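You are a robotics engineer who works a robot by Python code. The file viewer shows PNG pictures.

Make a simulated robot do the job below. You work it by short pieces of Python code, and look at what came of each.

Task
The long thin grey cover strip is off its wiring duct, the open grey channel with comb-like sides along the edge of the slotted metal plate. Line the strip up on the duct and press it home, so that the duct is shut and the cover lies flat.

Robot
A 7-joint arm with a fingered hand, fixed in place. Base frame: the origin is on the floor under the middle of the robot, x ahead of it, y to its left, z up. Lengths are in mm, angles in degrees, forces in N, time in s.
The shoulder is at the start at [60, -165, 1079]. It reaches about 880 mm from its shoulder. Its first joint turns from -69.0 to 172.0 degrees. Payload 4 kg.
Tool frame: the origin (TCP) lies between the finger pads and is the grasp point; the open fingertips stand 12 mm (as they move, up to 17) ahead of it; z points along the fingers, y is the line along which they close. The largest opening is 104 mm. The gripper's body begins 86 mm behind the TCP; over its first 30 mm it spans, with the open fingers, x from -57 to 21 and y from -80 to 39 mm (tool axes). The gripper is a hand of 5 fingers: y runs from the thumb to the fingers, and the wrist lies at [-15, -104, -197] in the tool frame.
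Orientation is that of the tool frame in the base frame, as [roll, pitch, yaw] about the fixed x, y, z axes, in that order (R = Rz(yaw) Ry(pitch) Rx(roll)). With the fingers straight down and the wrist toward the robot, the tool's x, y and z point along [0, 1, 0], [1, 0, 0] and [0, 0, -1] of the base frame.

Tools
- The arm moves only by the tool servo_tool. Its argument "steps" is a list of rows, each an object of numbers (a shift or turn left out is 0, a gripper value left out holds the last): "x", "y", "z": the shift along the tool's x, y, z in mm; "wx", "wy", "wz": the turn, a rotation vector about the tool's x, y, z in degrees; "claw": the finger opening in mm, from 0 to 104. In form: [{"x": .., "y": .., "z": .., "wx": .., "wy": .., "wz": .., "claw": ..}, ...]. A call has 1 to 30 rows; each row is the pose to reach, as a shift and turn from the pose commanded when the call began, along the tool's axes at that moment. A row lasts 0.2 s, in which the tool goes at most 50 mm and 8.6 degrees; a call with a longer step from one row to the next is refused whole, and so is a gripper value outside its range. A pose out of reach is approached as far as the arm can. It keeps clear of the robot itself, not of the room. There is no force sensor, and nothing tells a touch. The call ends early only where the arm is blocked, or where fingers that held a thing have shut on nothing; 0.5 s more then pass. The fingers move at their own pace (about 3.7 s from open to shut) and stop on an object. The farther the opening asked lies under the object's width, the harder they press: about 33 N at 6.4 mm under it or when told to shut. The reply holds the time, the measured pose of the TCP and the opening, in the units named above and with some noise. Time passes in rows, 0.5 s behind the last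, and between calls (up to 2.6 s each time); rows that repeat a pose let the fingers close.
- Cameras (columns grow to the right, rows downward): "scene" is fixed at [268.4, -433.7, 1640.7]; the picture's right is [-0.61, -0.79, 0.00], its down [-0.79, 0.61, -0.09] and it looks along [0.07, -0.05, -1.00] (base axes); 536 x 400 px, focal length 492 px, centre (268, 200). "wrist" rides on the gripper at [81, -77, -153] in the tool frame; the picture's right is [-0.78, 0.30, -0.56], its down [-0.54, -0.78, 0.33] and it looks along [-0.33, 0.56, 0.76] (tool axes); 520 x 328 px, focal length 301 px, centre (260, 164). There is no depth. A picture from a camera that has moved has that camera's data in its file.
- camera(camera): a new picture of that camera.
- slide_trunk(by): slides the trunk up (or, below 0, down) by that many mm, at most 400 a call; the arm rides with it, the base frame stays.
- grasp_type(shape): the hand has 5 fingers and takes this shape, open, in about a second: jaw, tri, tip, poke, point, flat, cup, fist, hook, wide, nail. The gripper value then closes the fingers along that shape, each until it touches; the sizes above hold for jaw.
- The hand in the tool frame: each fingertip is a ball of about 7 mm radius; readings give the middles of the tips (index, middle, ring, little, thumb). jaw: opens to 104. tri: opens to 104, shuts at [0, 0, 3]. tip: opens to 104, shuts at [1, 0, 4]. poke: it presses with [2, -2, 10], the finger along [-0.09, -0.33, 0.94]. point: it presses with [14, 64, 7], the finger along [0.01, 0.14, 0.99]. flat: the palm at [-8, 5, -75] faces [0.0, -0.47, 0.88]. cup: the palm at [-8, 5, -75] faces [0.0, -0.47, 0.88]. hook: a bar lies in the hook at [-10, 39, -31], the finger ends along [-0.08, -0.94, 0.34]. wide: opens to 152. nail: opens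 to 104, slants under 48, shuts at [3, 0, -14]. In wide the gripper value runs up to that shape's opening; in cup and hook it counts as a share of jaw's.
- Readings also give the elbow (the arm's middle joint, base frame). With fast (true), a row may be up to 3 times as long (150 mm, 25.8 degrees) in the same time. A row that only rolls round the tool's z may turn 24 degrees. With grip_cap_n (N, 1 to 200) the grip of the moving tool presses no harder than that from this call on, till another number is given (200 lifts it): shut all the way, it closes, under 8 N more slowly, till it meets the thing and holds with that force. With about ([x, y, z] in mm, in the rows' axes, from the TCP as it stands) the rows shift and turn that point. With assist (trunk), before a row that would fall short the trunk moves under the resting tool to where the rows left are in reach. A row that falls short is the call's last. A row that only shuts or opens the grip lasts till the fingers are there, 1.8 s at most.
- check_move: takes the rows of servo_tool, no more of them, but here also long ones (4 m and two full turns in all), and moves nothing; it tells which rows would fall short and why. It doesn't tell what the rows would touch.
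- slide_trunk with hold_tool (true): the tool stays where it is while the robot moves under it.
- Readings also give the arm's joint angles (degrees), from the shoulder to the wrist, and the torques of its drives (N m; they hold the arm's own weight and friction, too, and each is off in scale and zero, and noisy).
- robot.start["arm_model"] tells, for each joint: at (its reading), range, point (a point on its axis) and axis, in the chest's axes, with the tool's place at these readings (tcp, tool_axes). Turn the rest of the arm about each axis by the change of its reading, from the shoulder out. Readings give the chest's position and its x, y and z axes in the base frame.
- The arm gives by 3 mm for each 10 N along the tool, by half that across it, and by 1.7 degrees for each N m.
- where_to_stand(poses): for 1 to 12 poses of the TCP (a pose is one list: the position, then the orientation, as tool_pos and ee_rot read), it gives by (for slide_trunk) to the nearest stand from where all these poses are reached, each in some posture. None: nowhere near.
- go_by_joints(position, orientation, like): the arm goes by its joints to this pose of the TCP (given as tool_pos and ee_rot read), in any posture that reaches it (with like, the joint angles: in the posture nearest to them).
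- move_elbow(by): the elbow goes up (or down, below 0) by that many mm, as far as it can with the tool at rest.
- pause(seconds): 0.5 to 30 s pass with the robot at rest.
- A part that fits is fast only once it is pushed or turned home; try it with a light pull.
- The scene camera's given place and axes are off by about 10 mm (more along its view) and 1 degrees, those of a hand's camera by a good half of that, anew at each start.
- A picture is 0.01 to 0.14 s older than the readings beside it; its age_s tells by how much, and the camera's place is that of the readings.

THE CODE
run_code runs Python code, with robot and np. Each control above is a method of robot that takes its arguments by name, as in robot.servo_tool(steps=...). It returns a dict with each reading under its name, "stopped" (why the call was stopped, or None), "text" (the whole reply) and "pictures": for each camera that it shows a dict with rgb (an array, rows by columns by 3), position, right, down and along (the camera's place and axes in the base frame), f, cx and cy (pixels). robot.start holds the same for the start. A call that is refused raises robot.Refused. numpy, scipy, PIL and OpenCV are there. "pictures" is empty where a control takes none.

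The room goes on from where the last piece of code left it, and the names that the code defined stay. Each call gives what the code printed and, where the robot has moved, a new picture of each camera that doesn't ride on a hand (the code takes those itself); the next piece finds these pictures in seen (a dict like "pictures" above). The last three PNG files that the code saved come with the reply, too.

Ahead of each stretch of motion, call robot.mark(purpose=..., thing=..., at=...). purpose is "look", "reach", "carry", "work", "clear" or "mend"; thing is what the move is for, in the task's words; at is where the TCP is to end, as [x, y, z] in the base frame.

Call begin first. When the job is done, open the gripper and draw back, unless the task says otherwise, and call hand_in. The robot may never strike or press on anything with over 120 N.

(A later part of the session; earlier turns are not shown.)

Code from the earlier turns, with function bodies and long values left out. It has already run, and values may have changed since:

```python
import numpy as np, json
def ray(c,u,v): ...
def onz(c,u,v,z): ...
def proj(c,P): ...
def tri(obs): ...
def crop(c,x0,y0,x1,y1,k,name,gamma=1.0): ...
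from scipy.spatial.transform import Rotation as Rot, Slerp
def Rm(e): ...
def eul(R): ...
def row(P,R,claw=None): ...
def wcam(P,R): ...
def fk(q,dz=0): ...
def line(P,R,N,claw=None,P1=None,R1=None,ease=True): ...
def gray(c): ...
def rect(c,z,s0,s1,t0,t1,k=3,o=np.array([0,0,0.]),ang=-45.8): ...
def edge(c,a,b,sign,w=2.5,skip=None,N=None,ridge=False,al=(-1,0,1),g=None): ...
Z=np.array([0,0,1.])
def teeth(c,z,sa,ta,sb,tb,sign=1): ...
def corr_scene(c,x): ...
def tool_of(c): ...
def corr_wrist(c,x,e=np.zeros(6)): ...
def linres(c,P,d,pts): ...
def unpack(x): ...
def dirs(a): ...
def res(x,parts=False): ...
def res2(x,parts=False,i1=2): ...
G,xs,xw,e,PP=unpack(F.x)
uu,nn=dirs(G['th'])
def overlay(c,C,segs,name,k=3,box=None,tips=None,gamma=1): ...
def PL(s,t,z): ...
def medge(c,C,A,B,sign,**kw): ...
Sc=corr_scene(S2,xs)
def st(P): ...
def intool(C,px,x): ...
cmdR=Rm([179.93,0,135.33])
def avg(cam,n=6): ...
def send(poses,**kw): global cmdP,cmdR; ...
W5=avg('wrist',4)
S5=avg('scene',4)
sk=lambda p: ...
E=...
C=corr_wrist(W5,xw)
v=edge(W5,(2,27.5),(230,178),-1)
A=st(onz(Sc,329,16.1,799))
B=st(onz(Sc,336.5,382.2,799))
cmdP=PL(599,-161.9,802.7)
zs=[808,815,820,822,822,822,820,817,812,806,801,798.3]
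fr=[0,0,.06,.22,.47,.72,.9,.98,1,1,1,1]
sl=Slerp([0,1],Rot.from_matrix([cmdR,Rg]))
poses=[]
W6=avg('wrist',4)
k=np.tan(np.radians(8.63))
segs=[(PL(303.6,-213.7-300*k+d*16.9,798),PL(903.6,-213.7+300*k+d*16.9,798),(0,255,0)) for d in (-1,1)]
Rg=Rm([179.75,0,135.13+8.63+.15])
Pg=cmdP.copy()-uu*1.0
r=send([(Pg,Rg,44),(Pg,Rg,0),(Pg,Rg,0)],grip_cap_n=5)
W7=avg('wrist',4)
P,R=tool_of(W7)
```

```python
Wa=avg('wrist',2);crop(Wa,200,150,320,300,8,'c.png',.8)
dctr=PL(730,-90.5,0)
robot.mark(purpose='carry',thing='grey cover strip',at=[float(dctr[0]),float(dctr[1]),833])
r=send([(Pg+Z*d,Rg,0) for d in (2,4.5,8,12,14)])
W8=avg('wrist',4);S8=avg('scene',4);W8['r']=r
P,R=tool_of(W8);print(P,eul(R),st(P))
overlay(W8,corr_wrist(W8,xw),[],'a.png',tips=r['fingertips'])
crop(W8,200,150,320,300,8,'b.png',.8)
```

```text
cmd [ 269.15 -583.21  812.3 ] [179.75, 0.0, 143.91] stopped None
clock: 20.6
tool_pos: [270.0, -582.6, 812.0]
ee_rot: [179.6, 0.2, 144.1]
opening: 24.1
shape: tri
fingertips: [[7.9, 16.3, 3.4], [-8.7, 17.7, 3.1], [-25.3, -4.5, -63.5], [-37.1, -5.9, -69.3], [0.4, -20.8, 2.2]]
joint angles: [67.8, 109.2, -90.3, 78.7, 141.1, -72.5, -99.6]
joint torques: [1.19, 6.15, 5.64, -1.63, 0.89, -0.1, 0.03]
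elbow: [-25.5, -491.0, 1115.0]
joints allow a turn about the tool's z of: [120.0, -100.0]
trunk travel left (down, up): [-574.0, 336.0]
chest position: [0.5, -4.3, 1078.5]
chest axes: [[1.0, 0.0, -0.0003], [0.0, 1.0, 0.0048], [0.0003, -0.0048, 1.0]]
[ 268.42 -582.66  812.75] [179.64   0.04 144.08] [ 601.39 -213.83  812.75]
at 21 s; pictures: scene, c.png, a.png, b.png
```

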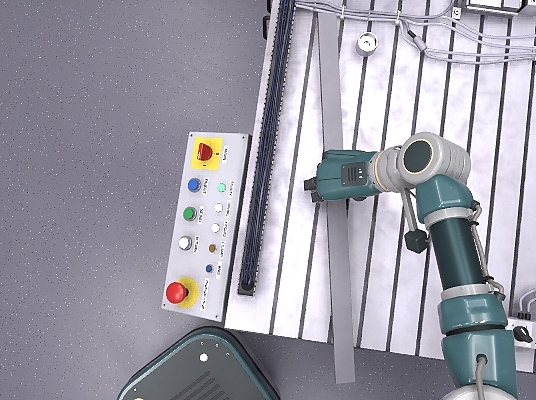

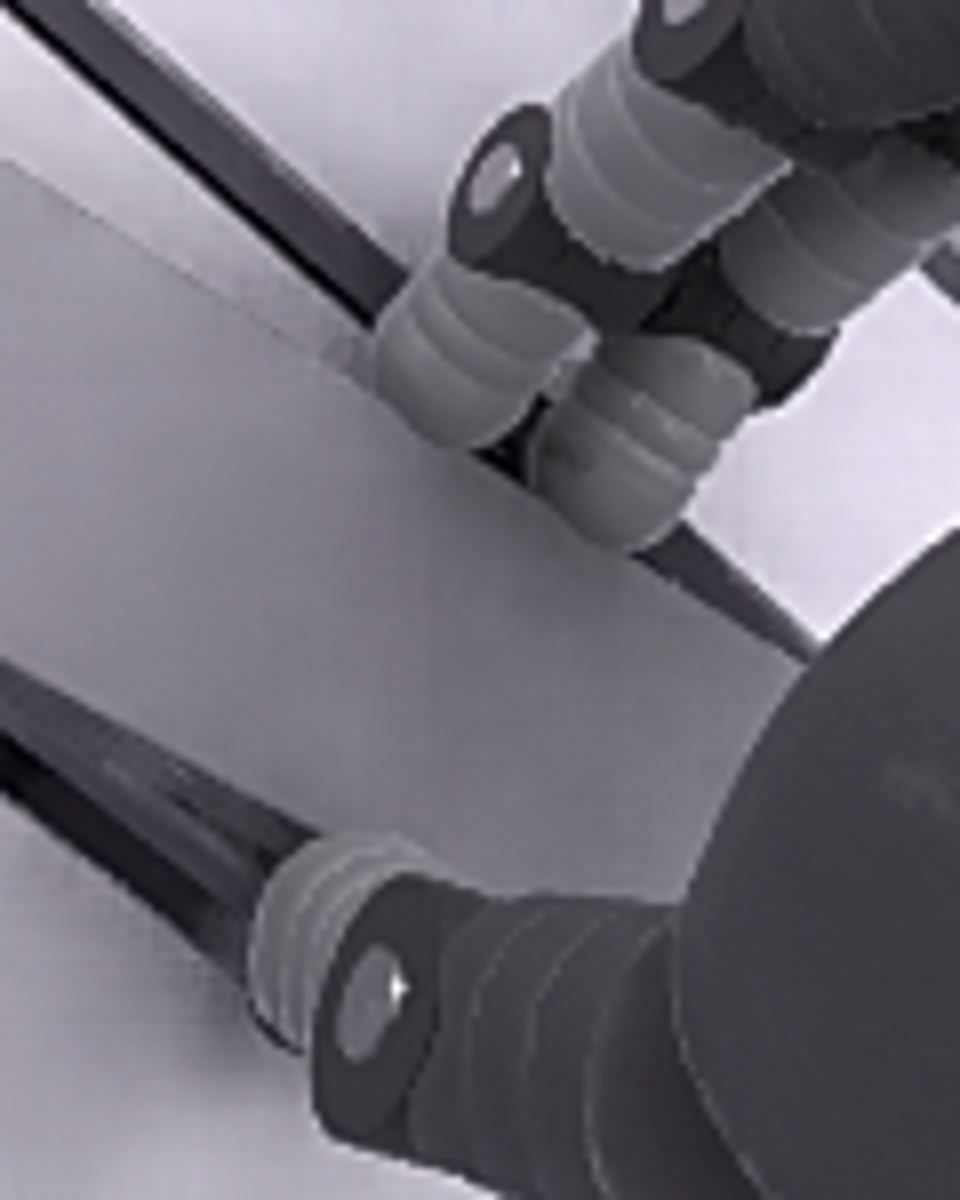

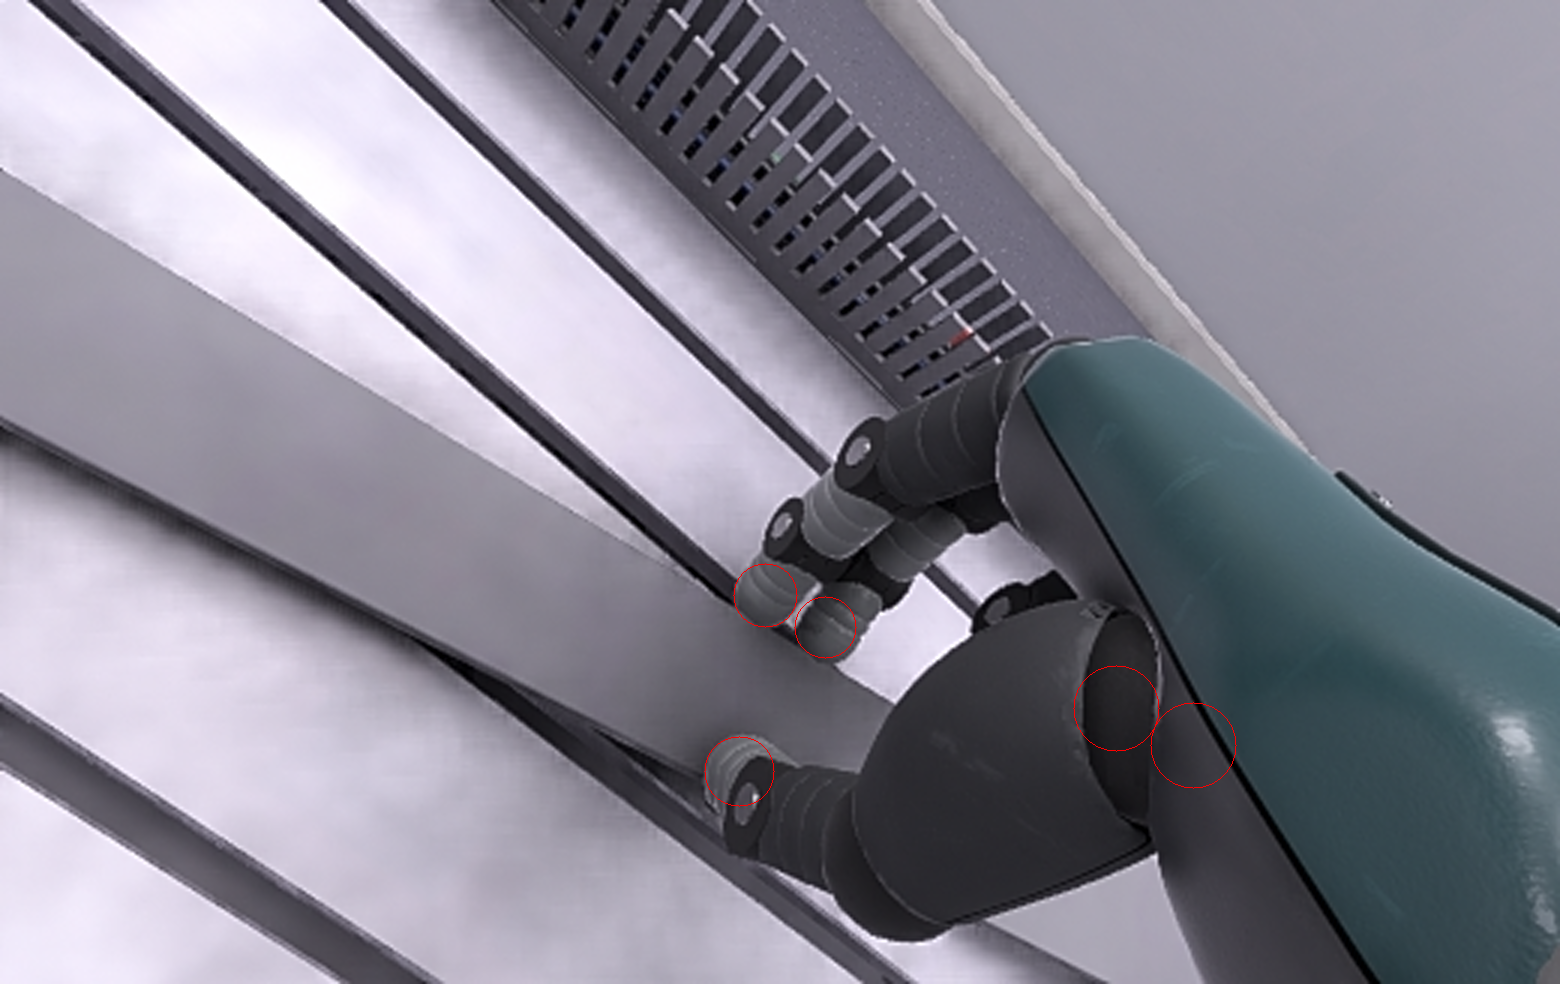

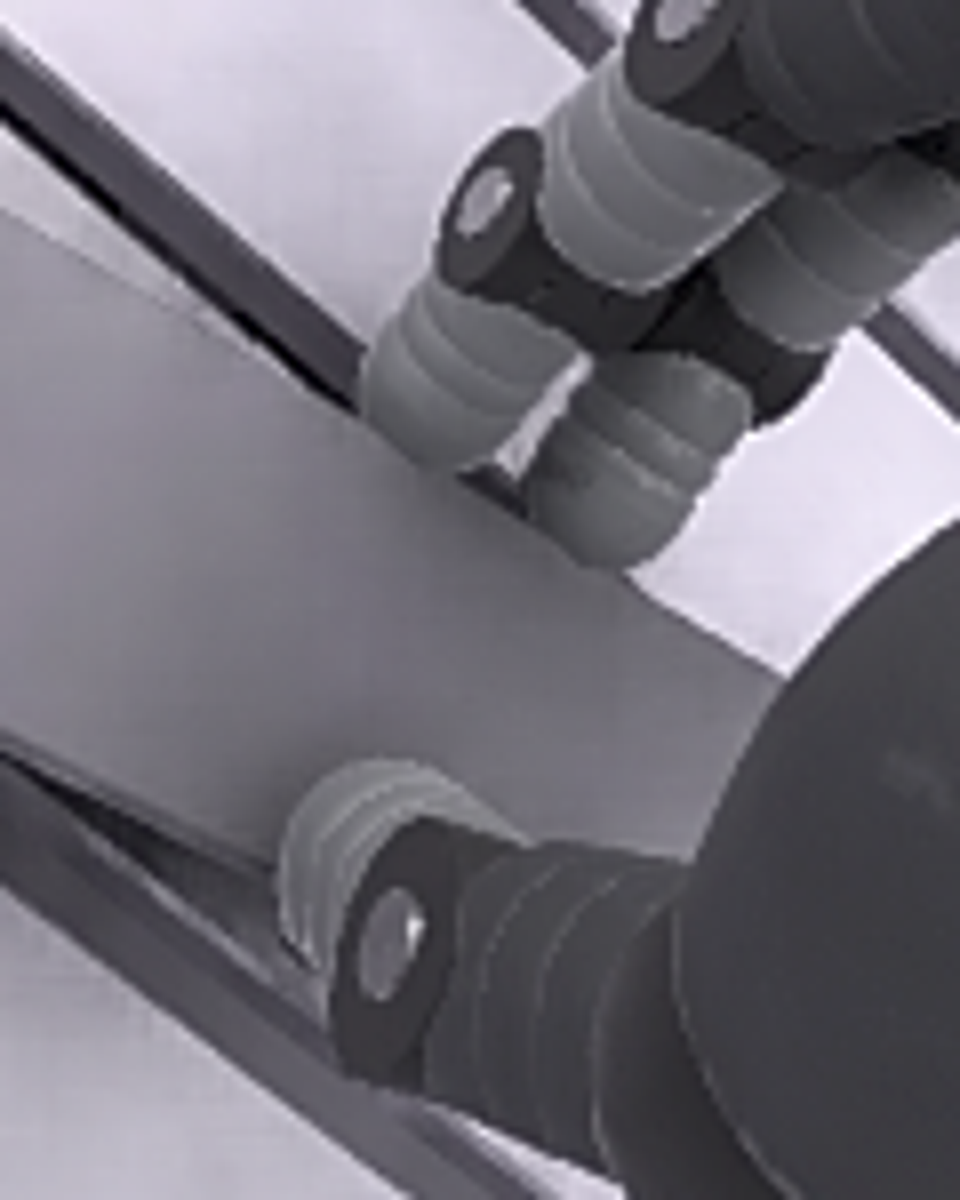

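```python
W9=avg('wrist',4);S9=avg('scene',4)
for W in (W7,W8,W9):
    C=corr_wrist(W,xw)
    dv=-14 if W is W7 else 0
    try:
      for k,v in dict(a=edge(W,(2,57+dv),(150,146+dv),-1,w=4),t=edge(W,(2,140+dv*1.2),(120,200+dv*.7),-1,w=4)).items(): print(k,v,st(onz(C,*v[0],798)),st(onz(C,*v[1],798)))
    except Exception as ex: print(ex)
overlay(W9,corr_wrist(W9,xw),[],'a.png',tips=r['fingertips'])
crop(S9,230,0,400,400,4,'b.png')
print(robot.check_move(steps=[dict(x=0.)])['text'])
```

```text
a (array([ 1.81, 43.31]), array([147.65, 135.91]), 0.06882760207544014) [ 443.1  -228.26  798.  ] [ 518.31 -215.8   798.  ]
t (array([  1.78, 123.58]), array([120.74, 188.89]), 0.04649130489902986) [ 472.44 -257.37  798.  ] [ 527.47 -248.32  798.  ]
a (array([ 1.89, 57.18]), array([150.09, 145.86]), 0.05412334793512728) [ 440.94 -228.06  798.  ] [ 520.77 -212.73  798.  ]
t (array([  2.03, 139.93]), array([119.83, 200.33]), 0.05948121914039961) [ 472.75 -259.25  798.  ] [ 529.43 -248.67  798.  ]
a (array([ 1.89, 57.18]), array([150.09, 145.86]), 0.05218573370580819) [ 440.94 -228.05  798.  ] [ 520.77 -212.73  798.  ]
t (array([  2.04, 139.93]), array([119.83, 200.33]), 0.06157329359976184) [ 472.75 -259.25  798.  ] [ 529.43 -248.67  798.  ]
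every row is in reach
fingertips at the last pose, as now bent (base frame): [[273.0, -566.0, 809.0], [288.0, -575.0, 810.0], [288.0, -602.0, 877.0], [297.0, -610.0, 882.0], [258.0, -600.0, 811.0]]
at 21 s; pictures: scene, a.png, b.png
```

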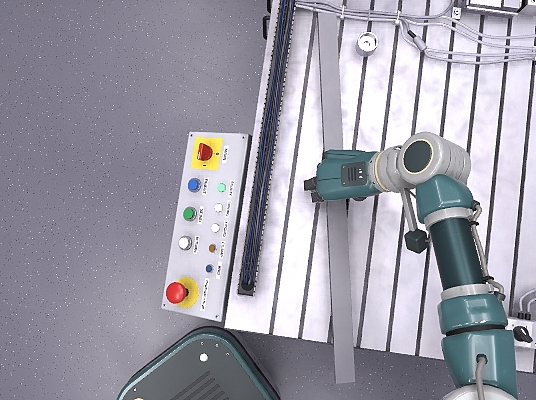

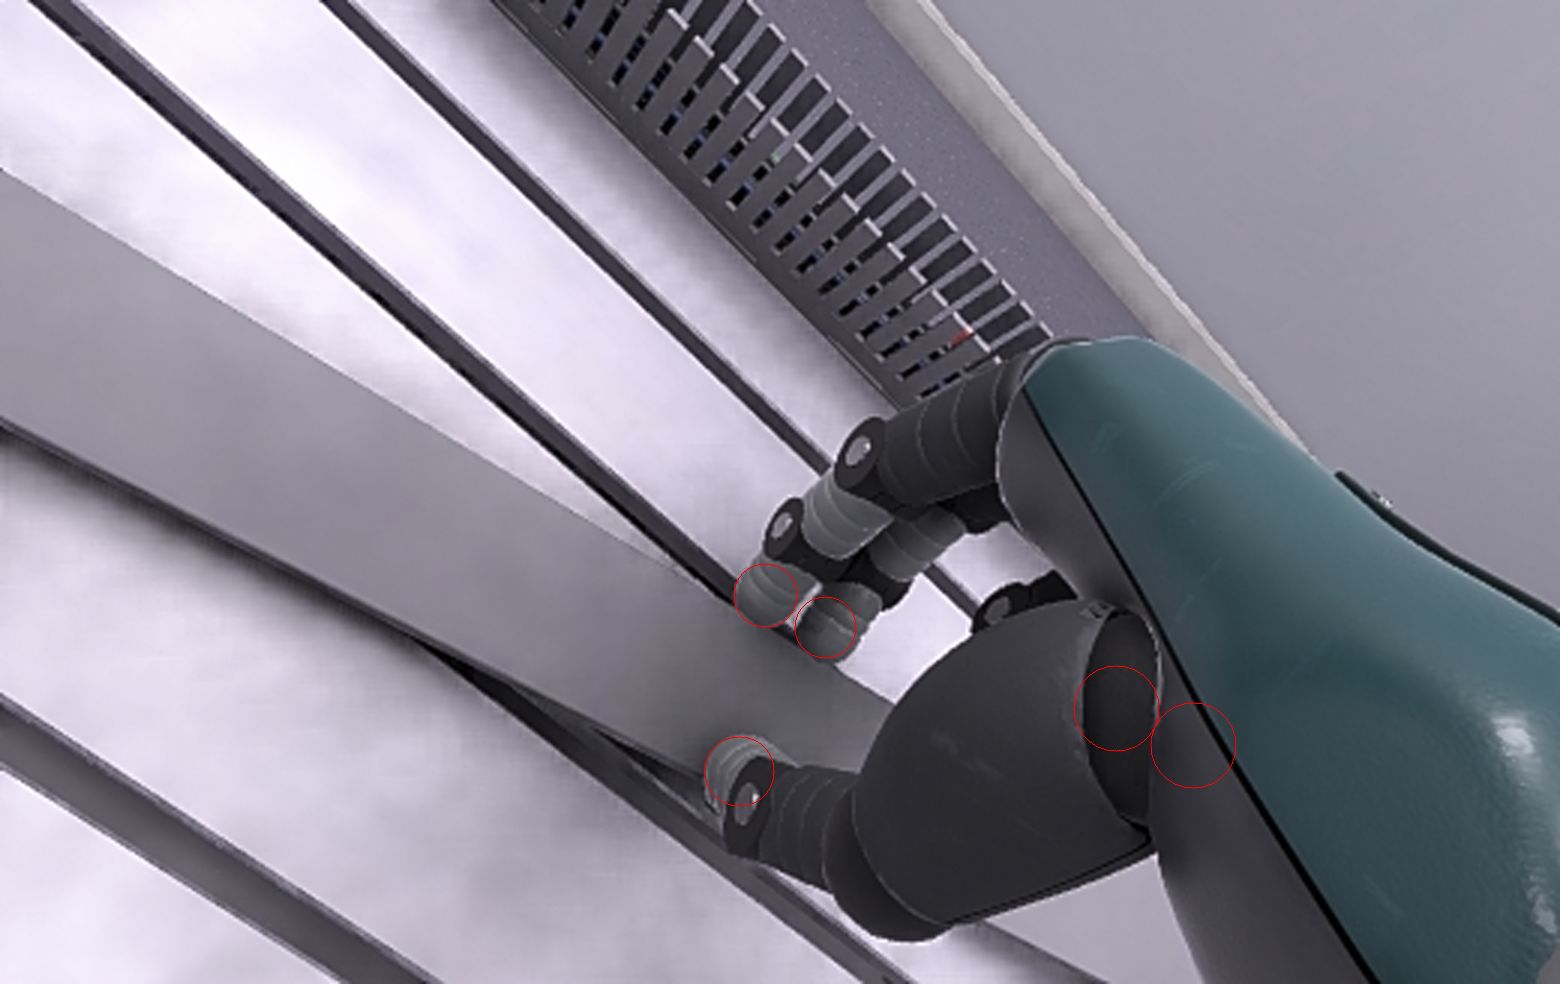

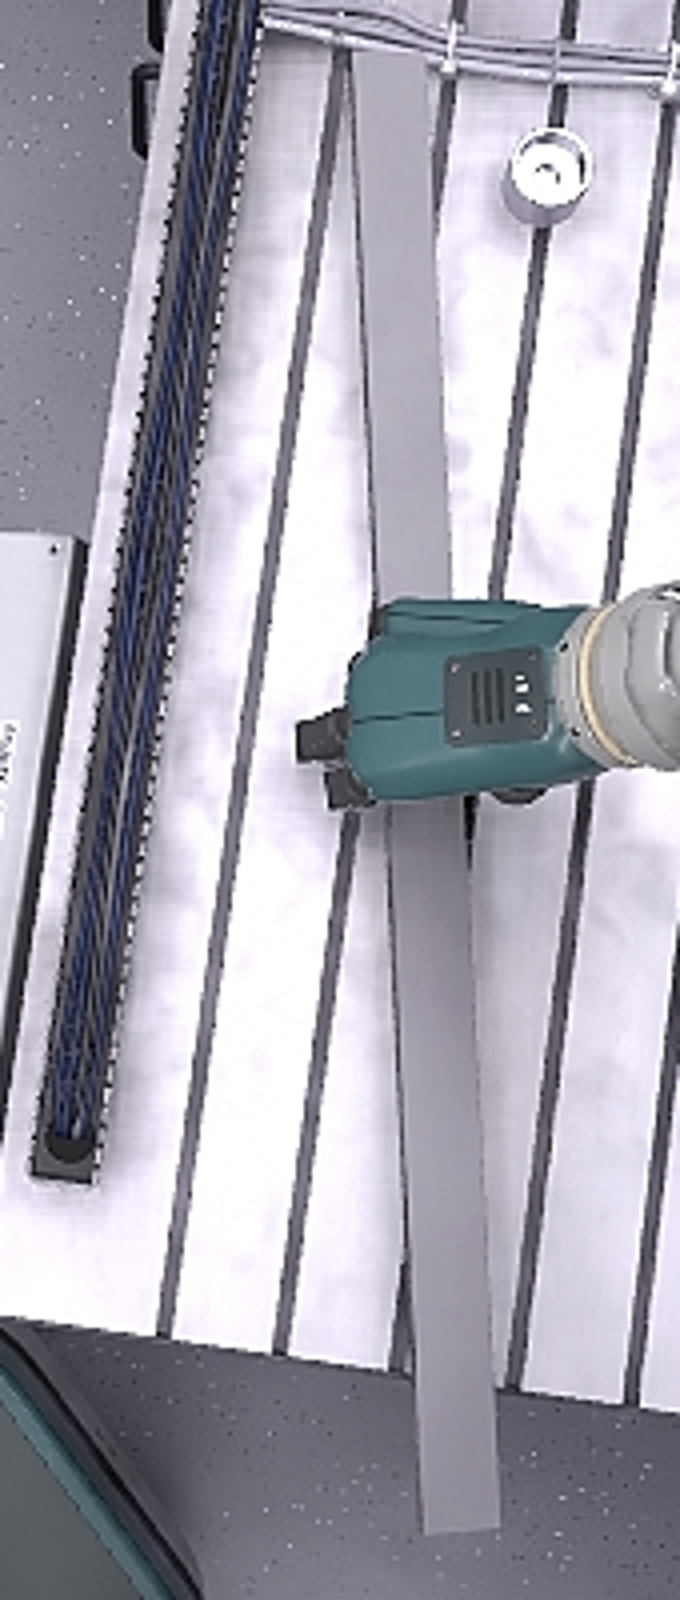

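```python
robot.mark(purpose='mend',thing='grey cover strip',at=[float(Pg[0]),float(Pg[1]),818])
at=lambda z:np.array([Pg[0],Pg[1],z])
r=send([(at(808),Rg,0),(at(804),Rg,0),(at(804),Rg,46),(at(809),Rg,46),(at(815),Rg,46),(at(818),Rg,46)])
if not r['stopped']:
    r=robot.grasp_type(shape='nail');print(r['text'])
W10=avg('wrist',4);S10=avg('scene',4);W10['r']=r
P,R=tool_of(W10);print(P,eul(R),st(P))
overlay(W10,corr_wrist(W10,xw),[],'a.png',tips=r['fingertips'])
crop(S10,230,0,400,400,4,'b.png')
```

```text
cmd [ 269.15 -583.21  818.  ] [179.75, 0.0, 143.91] stopped None
clock: 23.3
tool_pos: [269.7, -584.3, 819.9]
ee_rot: [179.6, 0.2, 144.1]
opening: 47.1
shape: tri
fingertips: [[9.0, 29.5, 3.8], [-9.1, 29.8, 4.4], [-24.9, -7.2, -55.6], [-36.1, -7.9, -62.0], [0.9, -32.6, 2.7]]
joint angles: [67.8, 109.5, -89.2, 78.7, 140.7, -73.3, -99.0]
joint torques: [1.65, 6.2, 5.65, -1.69, 0.8, -0.15, -0.01]
elbow: [-29.1, -494.4, 1117.1]
joints allow a turn about the tool's z of: [120.0, -100.0]
trunk travel left (down, up): [-574.0, 336.0]
chest position: [0.5, -4.3, 1078.5]
chest axes: [[1.0, -0.0002, -0.0003], [0.0002, 1.0, 0.0048], [0.0003, -0.0048, 1.0]]
clock: 24.2
tool_pos: [268.8, -584.1, 817.7]
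ee_rot: [179.5, 0.2, 144.1]
opening: 102.1
shape: nail
fingertips: [[1.4, 57.2, 2.3], [-8.5, -3.8, -44.8], [-24.9, -7.2, -55.6], [-36.1, -7.9, -62.0], [0.7, -59.2, 2.0]]
joint angles: [67.8, 109.5, -89.3, 78.7, 140.7, -73.3, -99.1]
joint torques: [1.27, 6.1, 5.75, -1.37, 0.72, -0.03, -0.01]
elbow: [-29.1, -494.4, 1117.1]
trunk travel left (down, up): [-574.0, 336.0]
chest position: [0.5, -4.2, 1078.5]
chest axes: [[1.0, 0.0001, -0.0003], [-0.0001, 1.0, 0.0048], [0.0003, -0.0048, 1.0]]
[ 269.11 -583.2   818.07] [179.63   0.13 144.07] [ 602.26 -213.73  818.07]
at 25 s; pictures: scene, a.png, b.png
```

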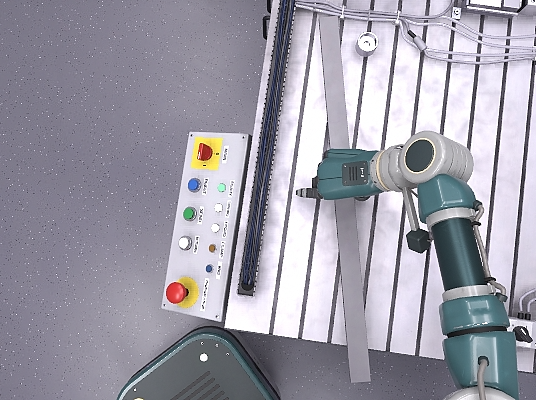

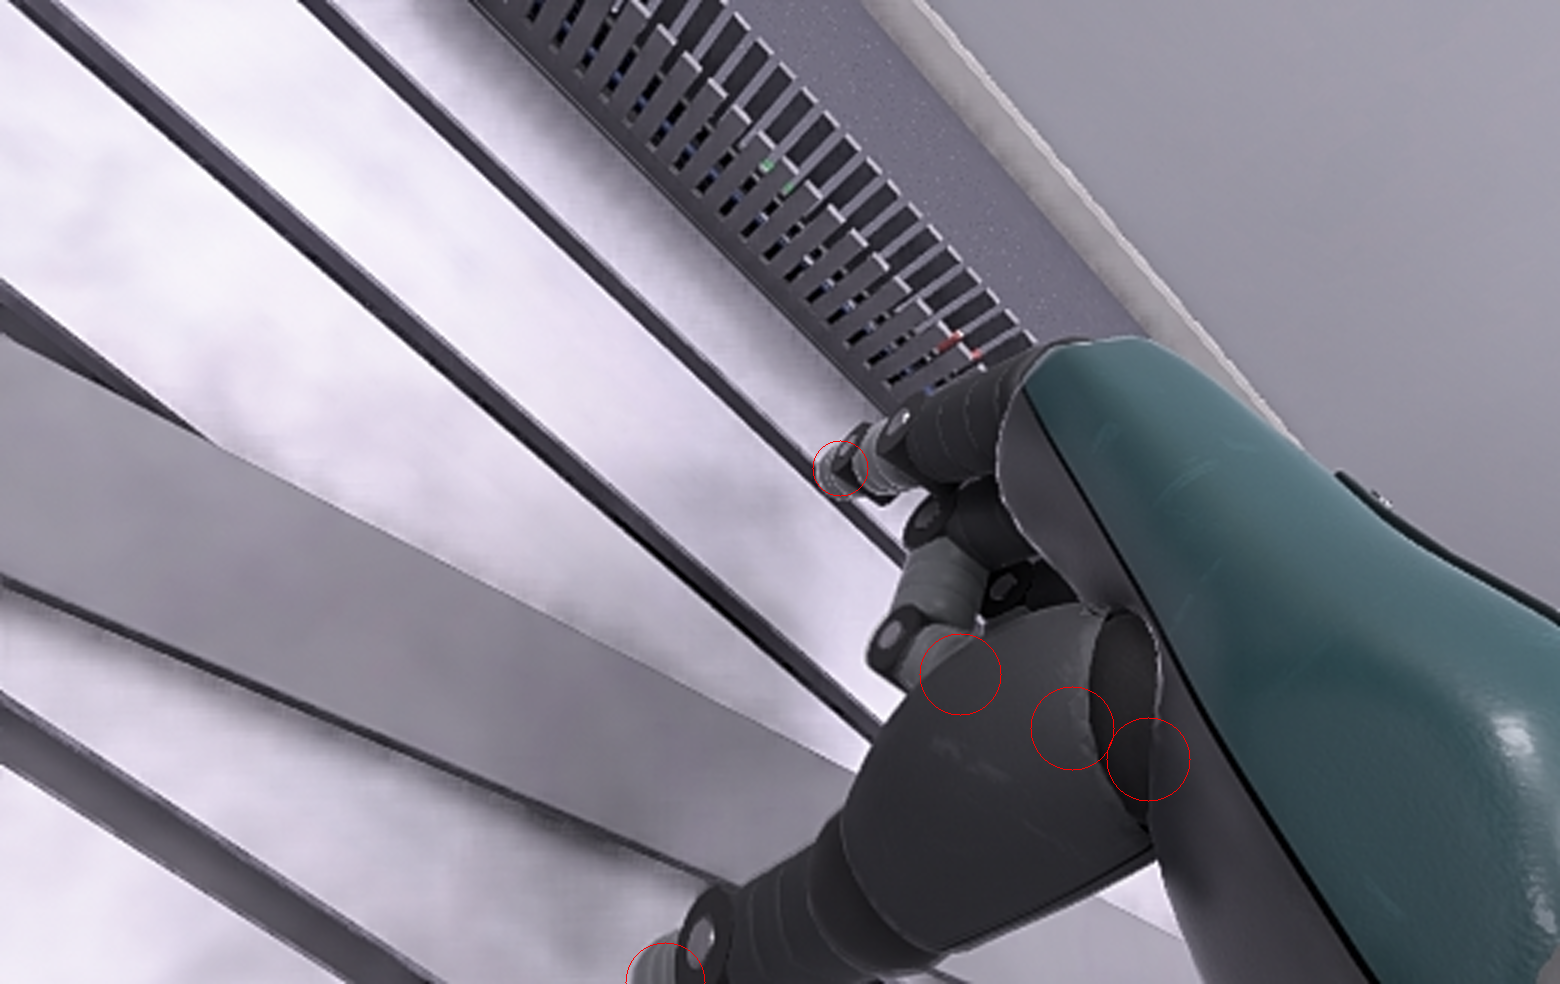

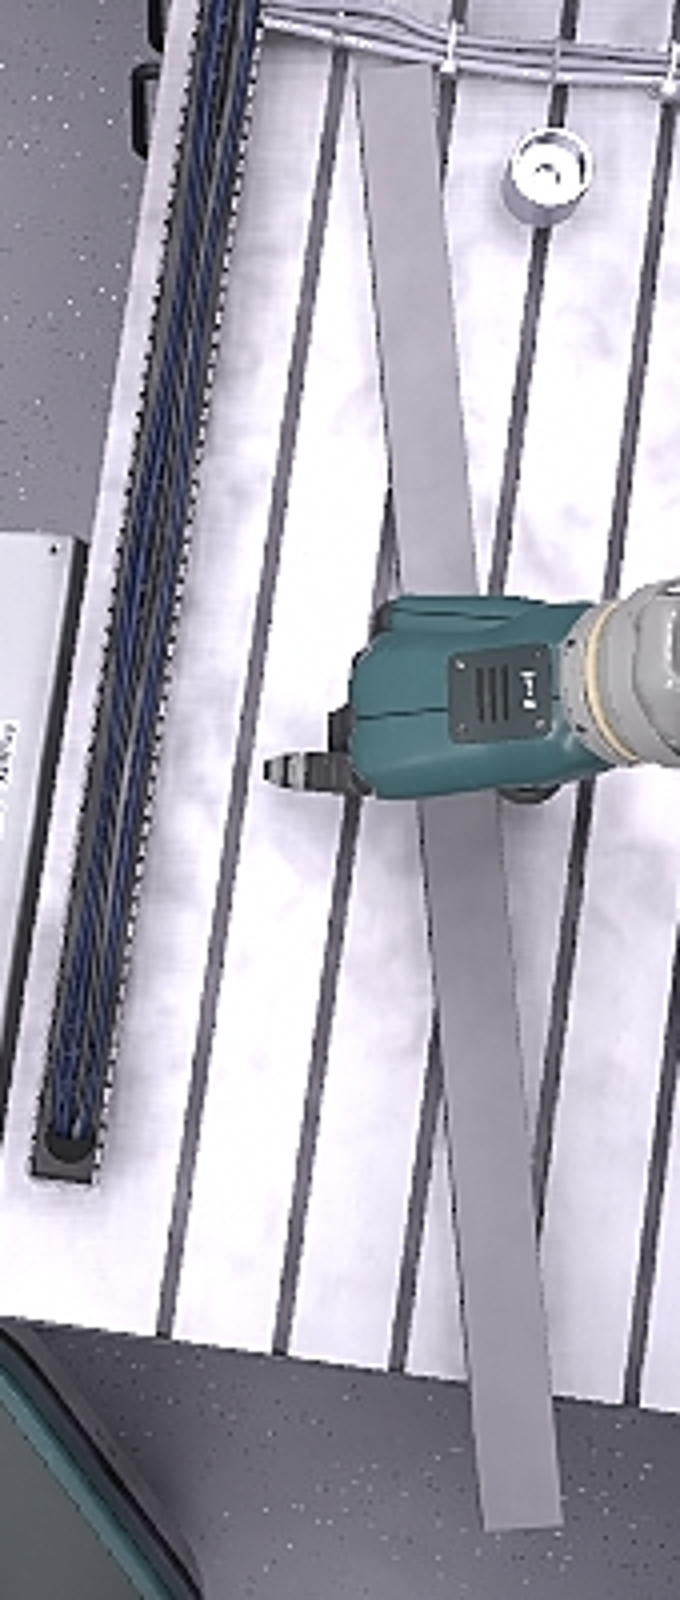

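```python
sk=lambda p:140<p[1]<215
E=dict(b=edge(S10,(341.5,62),(367,342),-1,skip=sk,w=2),
 a2=edge(S10,(348.2,350),(351,380),-1,w=2),b2=edge(S10,(368,352),(370.6,379),1,w=2),n=edge(S10,(353,382.2),(369,381.2),-1,w=2),f=edge(S10,(321.5,17.2),(336,16.6),1,w=2))
for k,v in E.items(): print(k,v,st(onz(Sc,*v[0],799)),st(onz(Sc,*v[1],799)))
A,B=[st(onz(Sc,*p,799)) for p in E['b'][:2]];ang=np.degrees(np.arctan2(A[1]-B[1],A[0]-B[0]));print(ang)
d=(A-B)/np.linalg.norm(A-B);m=np.array([-d[1],d[0],0])
ln=np.mean([st(onz(Sc,*p,799))@d for p in E['n'][:2]]);lf=np.mean([st(onz(Sc,*p,799))@d for p in E['f'][:2]])
print('len',lf-ln,'centre',d*(ln+lf)/2+m*(A@m+16.9))
C=corr_wrist(W10,xw)
for a,b in (((90,157),(280,255)),((2,192),(240,293))):
    v=edge(W10,a,b,-1);A,B=st(onz(C,*v[0],798)),st(onz(C,*v[1],798));k=(B[1]-A[1])/(B[0]-A[0]);print(v,A,B,np.degrees(np.arctan(k)),'t at 607',A[1]+k*(607-A[0]))
v=edge(W10,(103,2),(265,152),-1);print(v,st(onz(C,*v[0],790)),st(onz(C,*v[1],790)))
v=edge(W10,(19,2),(285,235),-1);print(v,st(onz(C,*v[0],790)),st(onz(C,*v[1],790)))
# position along the duct from tooth phase
T=teeth(C,827,555,-104.2,700,-104.2);print(T[1],[(round(float((st(onz(C,*q,827))[0]-G['s0'])/G['tp']),2)) for q in T[0]])
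```

```text
b (array([342.04,  61.95]), array([367.78, 341.93]), 0.180978076362307) [ 836.62 -199.57  799.  ] [ 362.54 -303.78  799.  ]
a2 (array([347.73, 350.04]), array([350.76, 380.02]), 0.1352982985318733) [ 344.62 -272.21  799.  ] [ 297.02 -283.34  799.  ]
b2 (array([368.19, 351.98]), array([370.56, 379.  ]), 0.13590829789750808) [ 346.32 -306.48  799.  ] [ 303.31 -315.75  799.  ]
n (array([353.02, 382.51]), array([369.03, 381.63]), 0.0733409326019405) [ 293.57 -287.56  799.  ] [ 298.75 -313.73  799.  ]
f (array([321.5 ,  17.19]), array([335.98,  16.03]), 0.10657407069202832) [ 913.2  -152.83  799.  ] [ 918.97 -178.12  799.  ]
12.397617017679666
len 634.4977322012179 centre [ 606.1  -232.94    0.  ]
(array([ 89.79, 157.41]), array([280.08, 254.84]), 0.06027460870280016) [ 503.54 -238.48  798.  ] [ 636.09 -209.4   798.  ] 12.3713927814954 t at 607 -215.78414224006355
(array([  2.01, 191.98]), array([240.19, 292.56]), 0.05239010385334105) [ 490.07 -275.69  798.  ] [ 620.69 -247.04  798.  ] 12.369722204292154 t at 607 -250.04459128253853
(array([104.6 ,   0.28]), array([266.71, 150.15]), 0.08222549072974705) [ 430.91 -142.1   790.  ] [ 589.27 -138.84  790.  ]
(array([20.08,  0.77]), array([286.18, 233.65]), 0.05401064558108715) [ 411.62 -187.88  790.  ] [ 638.45 -187.74  790.  ]
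[561.92 570.62 578.82 587.42 595.82 604.82 611.62 625.61 635.51 650.11
 670.01 676.61 688.71] [16.99, 18.01, 18.98, 20.0, 20.99, 22.05, 22.85, 24.5, 25.67, 27.39, 29.74, 30.52, 31.95]
at 25 s; pictures: none, as the robot has not moved
```

```python
cang=12.38
Rg=Rm([-179.9,-0.12,135.13+cang-.15]);cm=PL(606.1,-233.1,0)
Pg=cm-Rg[:,0]*2.3;Pg[2]=0
robot.mark(purpose='reach',thing='grey cover strip',at=[float(Pg[0]),float(Pg[1]),785])
poses=line(Pg+Z*818,Rg,10,claw=44)+[(Pg+Z*818,Rg,44)]*3
zs=[818,817.7,817.3,816.7,816,815,813.7,812,810,807.5,804,800,797]
poses=[(np.array([p[0][0],p[0][1],z]),p[1],p[2]) for p,z in zip(poses,zs)]
r=send(poses)
W11=avg('wrist',4);S11=avg('scene',4);W11['r']=r
P,R=tool_of(W11);print(P,eul(R),st(P))
k=np.tan(np.radians(cang))
segs=[(PL(306.1,-233.1-300*k+d*17.15,798),PL(906.1,-233.1+300*k+d*17.15,798),(0,255,0)) for d in (-1,1)]
overlay(W11,corr_wrist(W11,xw),segs,'a.png',tips=r['fingertips'])
crop(W11,210,140,330,300,8,'b.png',.8)
```

```text
cmd [ 260.1  -600.88  797.  ] [-179.9, -0.12, 147.36] stopped None
clock: 28.0
tool_pos: [261.8, -601.5, 797.8]
ee_rot: [-179.8, 0.0, 147.2]
opening: 44.4
shape: nail
fingertips: [[1.0, 30.0, -14.0], [-8.9, -4.1, -46.8], [-24.9, -6.7, -56.2], [-36.9, -7.7, -61.6], [2.0, -30.1, -14.8]]
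joint angles: [67.7, 106.6, -92.7, 72.7, 141.8, -75.4, -105.8]
joint torques: [1.54, 6.35, 4.89, -2.05, 0.79, -0.12, -0.03]
elbow: [-14.2, -495.1, 1109.2]
joints allow a turn about the tool's z of: [130.0, -90.0]
trunk travel left (down, up): [-574.0, 336.0]
chest position: [0.6, -4.3, 1078.5]
chest axes: [[1.0, 0.0, -0.0003], [0.0, 1.0, 0.0048], [0.0003, -0.0048, 1.0]]
[ 259.12 -600.1   796.12] [-179.7    -0.2   147.22] [ 607.1  -232.75  796.12]
at 28 s; pictures: scene, a.png, b.png
```

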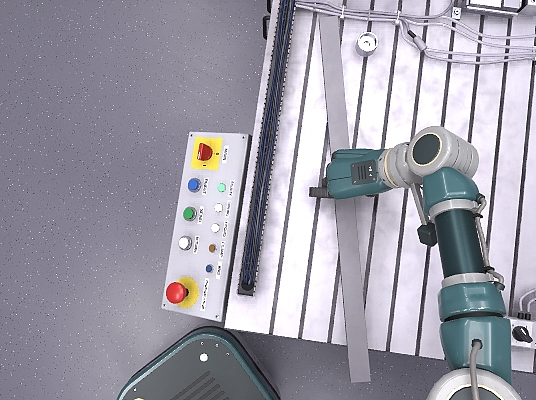

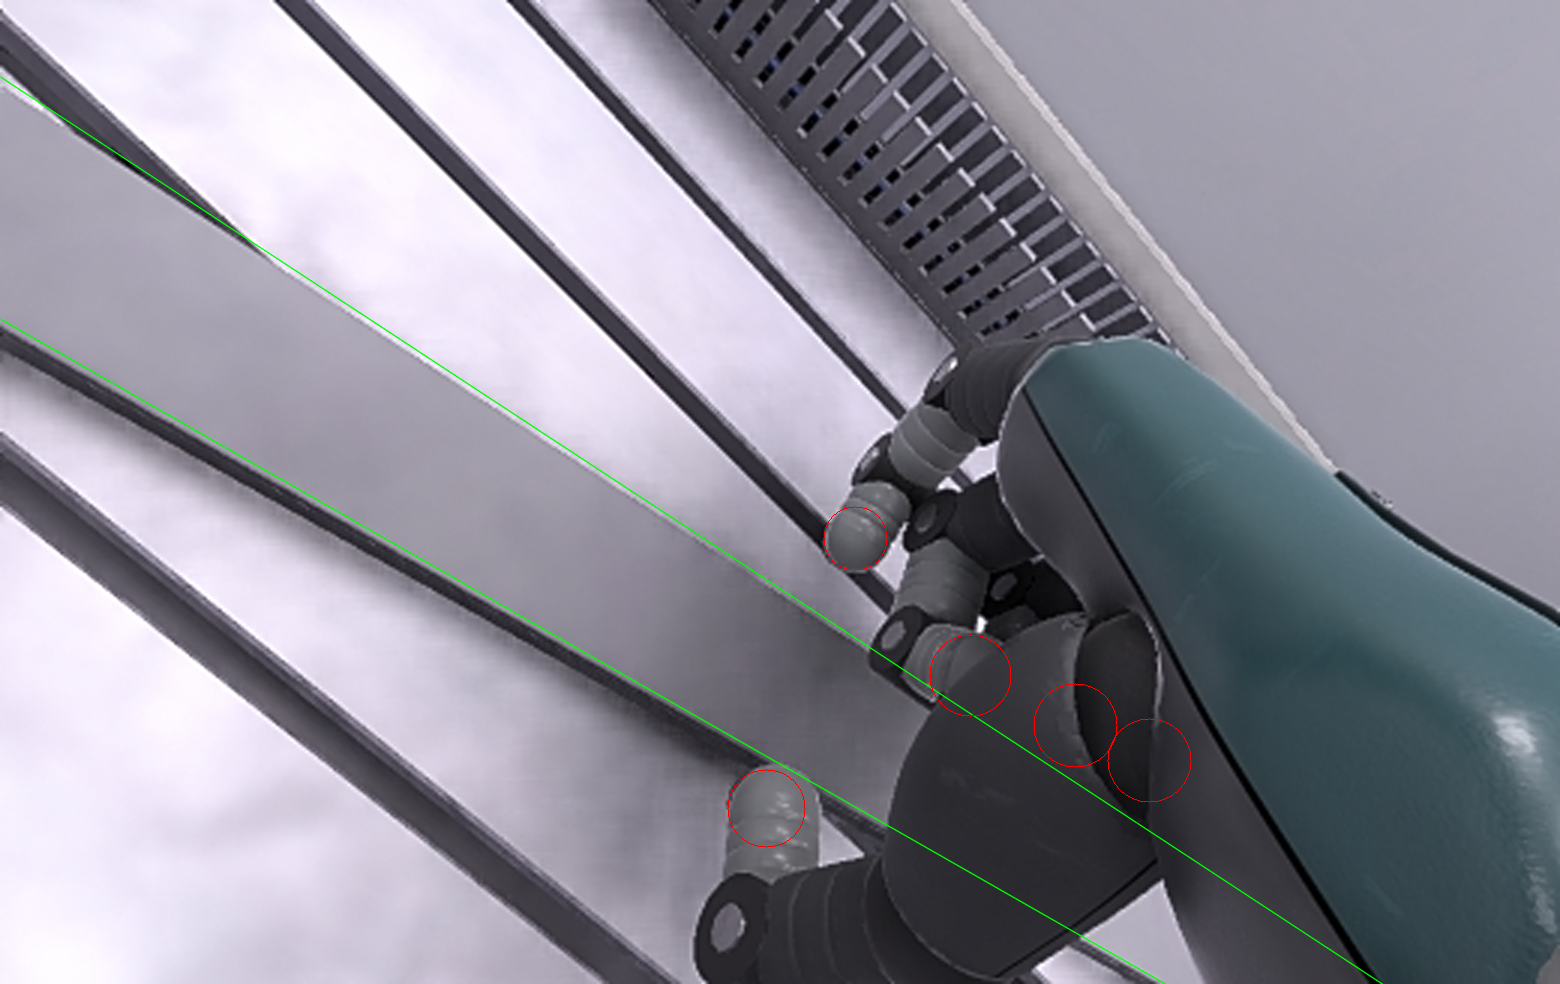

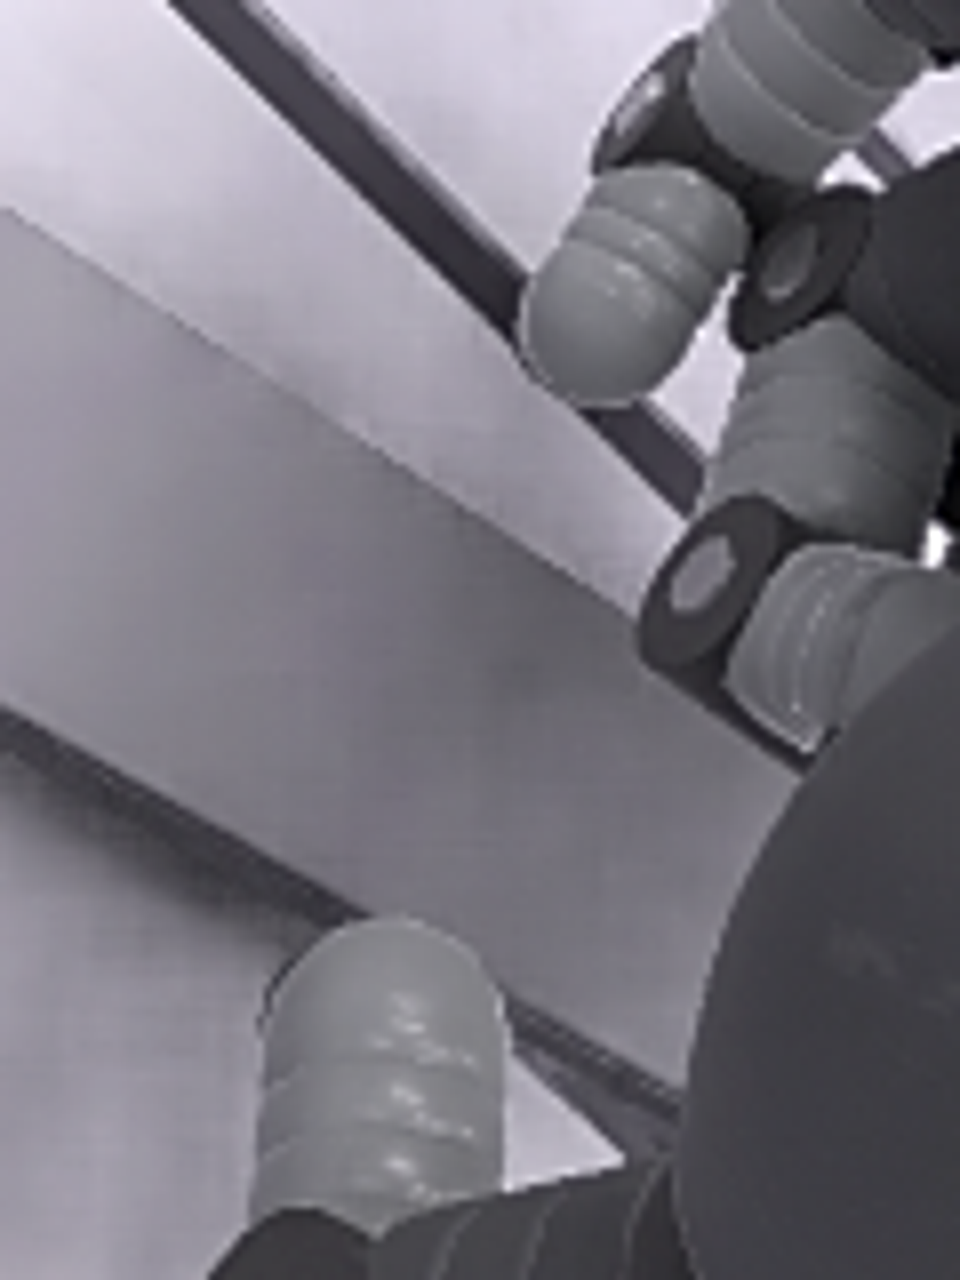

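```python
Pg=Pg-Rg[:,1]*0.5;Pg[2]=0
r=send([(at(792),Rg,44),(at(786),Rg,44),(at(782.5),Rg,44),(at(781),Rg,44),(at(781),Rg,0)],grip_cap_n=5)
W12=avg('wrist',4);S12=avg('scene',4);W12['r']=r
P,R=tool_of(W12);print(P,eul(R),st(P))
overlay(W12,corr_wrist(W12,xw),segs,'a.png',tips=r['fingertips'])
crop(W12,210,140,330,300,8,'b.png',.8)
```

```text
cmd [ 259.83 -601.3   781.  ] [-179.9, -0.12, 147.36] stopped None
clock: 30.4
tool_pos: [261.5, -602.5, 783.3]
ee_rot: [-179.7, 0.0, 147.1]
opening: 30.2
shape: nail
fingertips: [[2.1, 20.6, -13.6], [-9.0, -3.8, -53.4], [-24.5, -6.4, -60.3], [-36.1, -8.5, -66.3], [1.9, -24.0, -14.7]]
joint angles: [67.6, 105.5, -95.2, 71.5, 143.3, -74.1, -107.8]
joint torques: [1.33, 6.44, 4.02, -1.5, 0.47, -0.26, -0.04]
elbow: [-8.6, -500.1, 1103.8]
joints allow a turn about the tool's z of: [130.0, -90.0]
trunk travel left (down, up): [-574.0, 336.0]
chest position: [0.4, -4.1, 1078.5]
chest axes: [[1.0, -0.0002, -0.0002], [0.0002, 1.0, 0.0046], [0.0002, -0.0046, 1.0]]
[ 259.09 -601.06  782.39] [-179.78   -0.16  147.07] [ 607.76 -233.45  782.39]
at 30 s; pictures: scene, a.png, b.png
```

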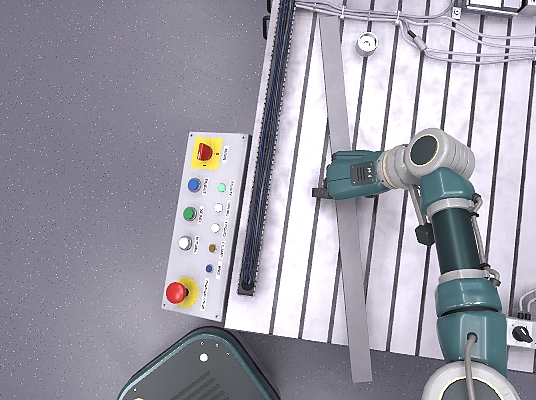

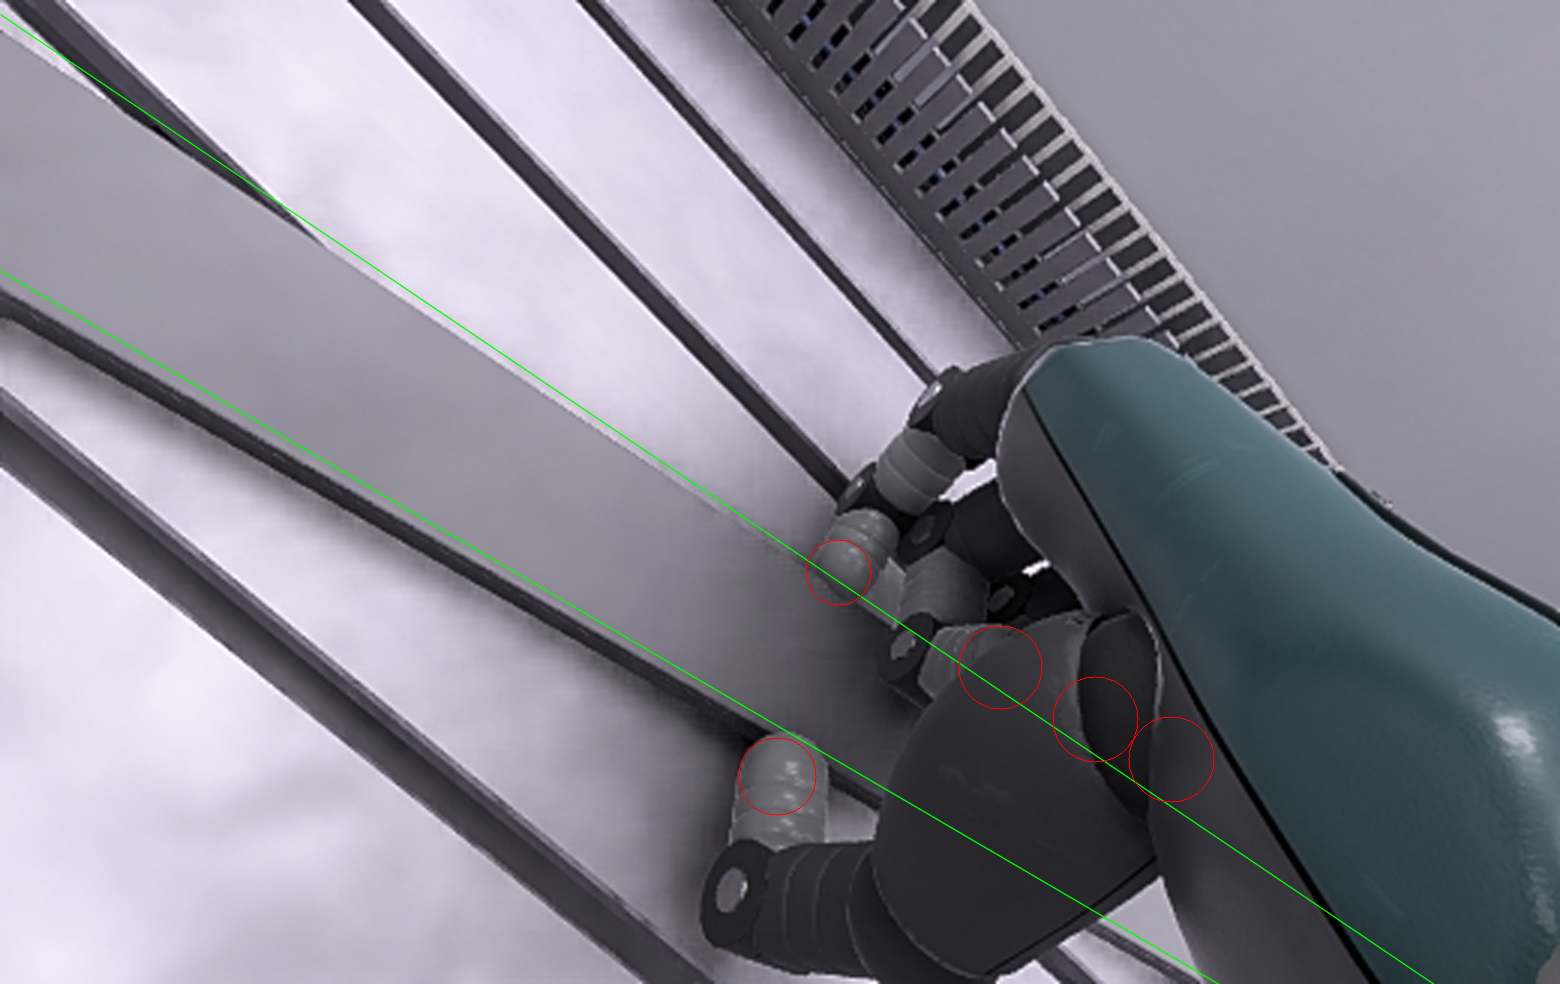

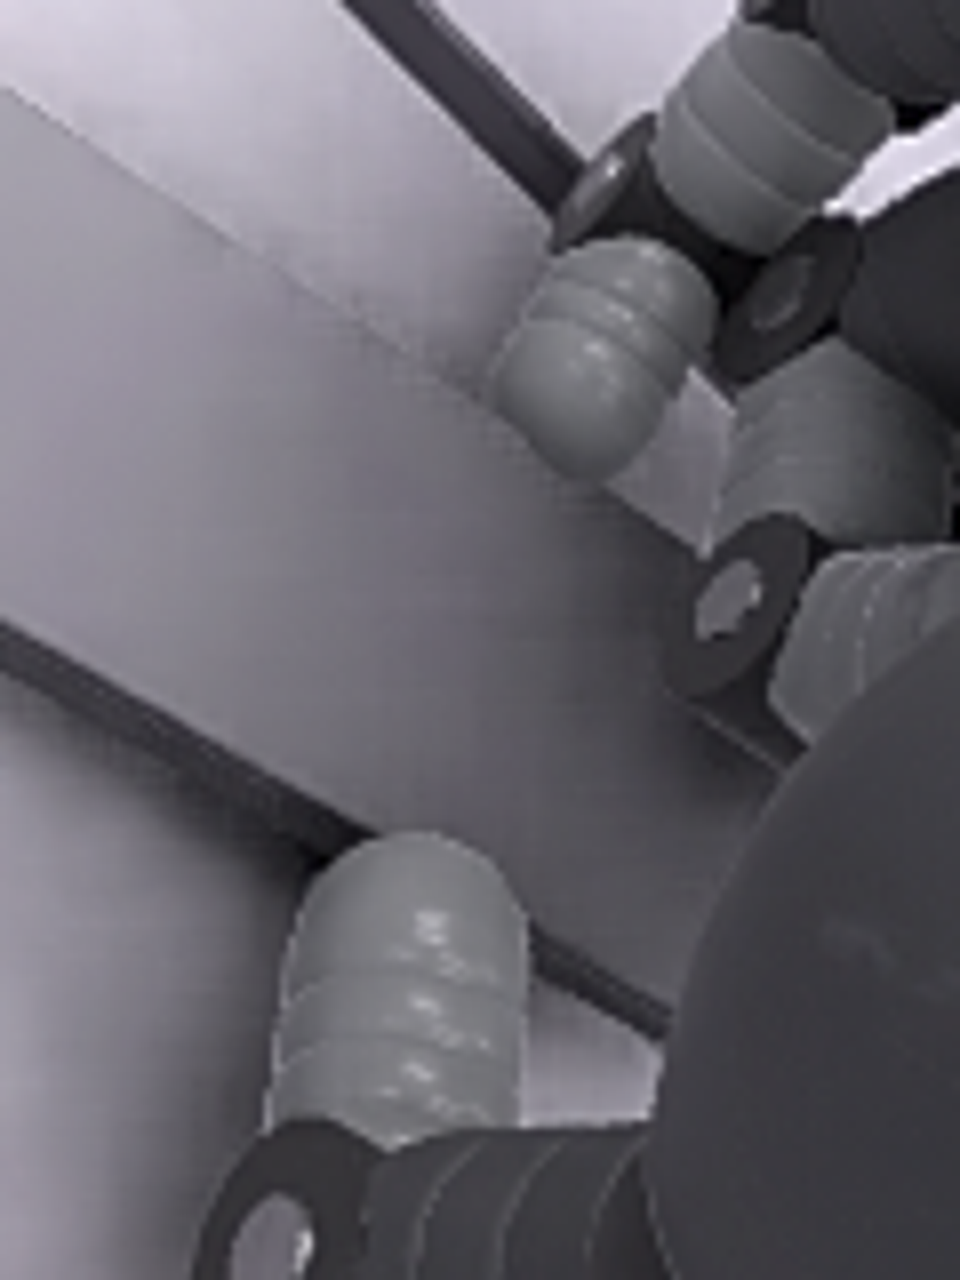

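```python
robot.mark(purpose='carry',thing='grey cover strip',at=[float(dctr[0]),float(dctr[1]),814])
r=send([(at(784),Rg,0),(at(790),Rg,0),(at(797),Rg,0),(at(800),Rg,0)])
W13=avg('wrist',4);S13=avg('scene',6);W13['r']=r
P,R=tool_of(W13);print(P,eul(R),st(P))
overlay(W13,corr_wrist(W13,xw),[],'a.png',tips=r['fingertips'])
crop(W13,210,140,330,300,8,'b.png',.8)
crop(S13,230,0,400,400,4,'c.png')
```

```text
cmd [ 259.83 -601.3   800.  ] [-179.9, -0.12, 147.36] stopped None
clock: 31.7
tool_pos: [261.5, -602.4, 800.1]
ee_rot: [-179.8, -0.1, 147.2]
opening: 29.7
shape: nail
fingertips: [[2.1, 20.6, -13.6], [-9.1, -3.7, -57.0], [-24.4, -4.1, -64.2], [-37.0, -6.3, -70.0], [1.9, -24.0, -14.7]]
joint angles: [67.6, 106.8, -92.1, 72.6, 141.6, -75.9, -105.6]
joint torques: [1.97, 6.79, 5.26, -1.37, 0.79, -0.18, 0.04]
elbow: [-12.7, -493.0, 1109.7]
joints allow a turn about the tool's z of: [130.0, -90.0]
trunk travel left (down, up): [-574.0, 336.0]
chest position: [0.6, -4.4, 1078.5]
chest axes: [[1.0, 0.0, -0.0004], [0.0, 1.0, 0.0049], [0.0004, -0.0049, 1.0]]
[ 259.94 -601.4   800.18] [-179.71   -0.23  146.97] [ 608.61 -233.09  800.18]
at 32 s; pictures: scene, a.png, b.png, c.png
```

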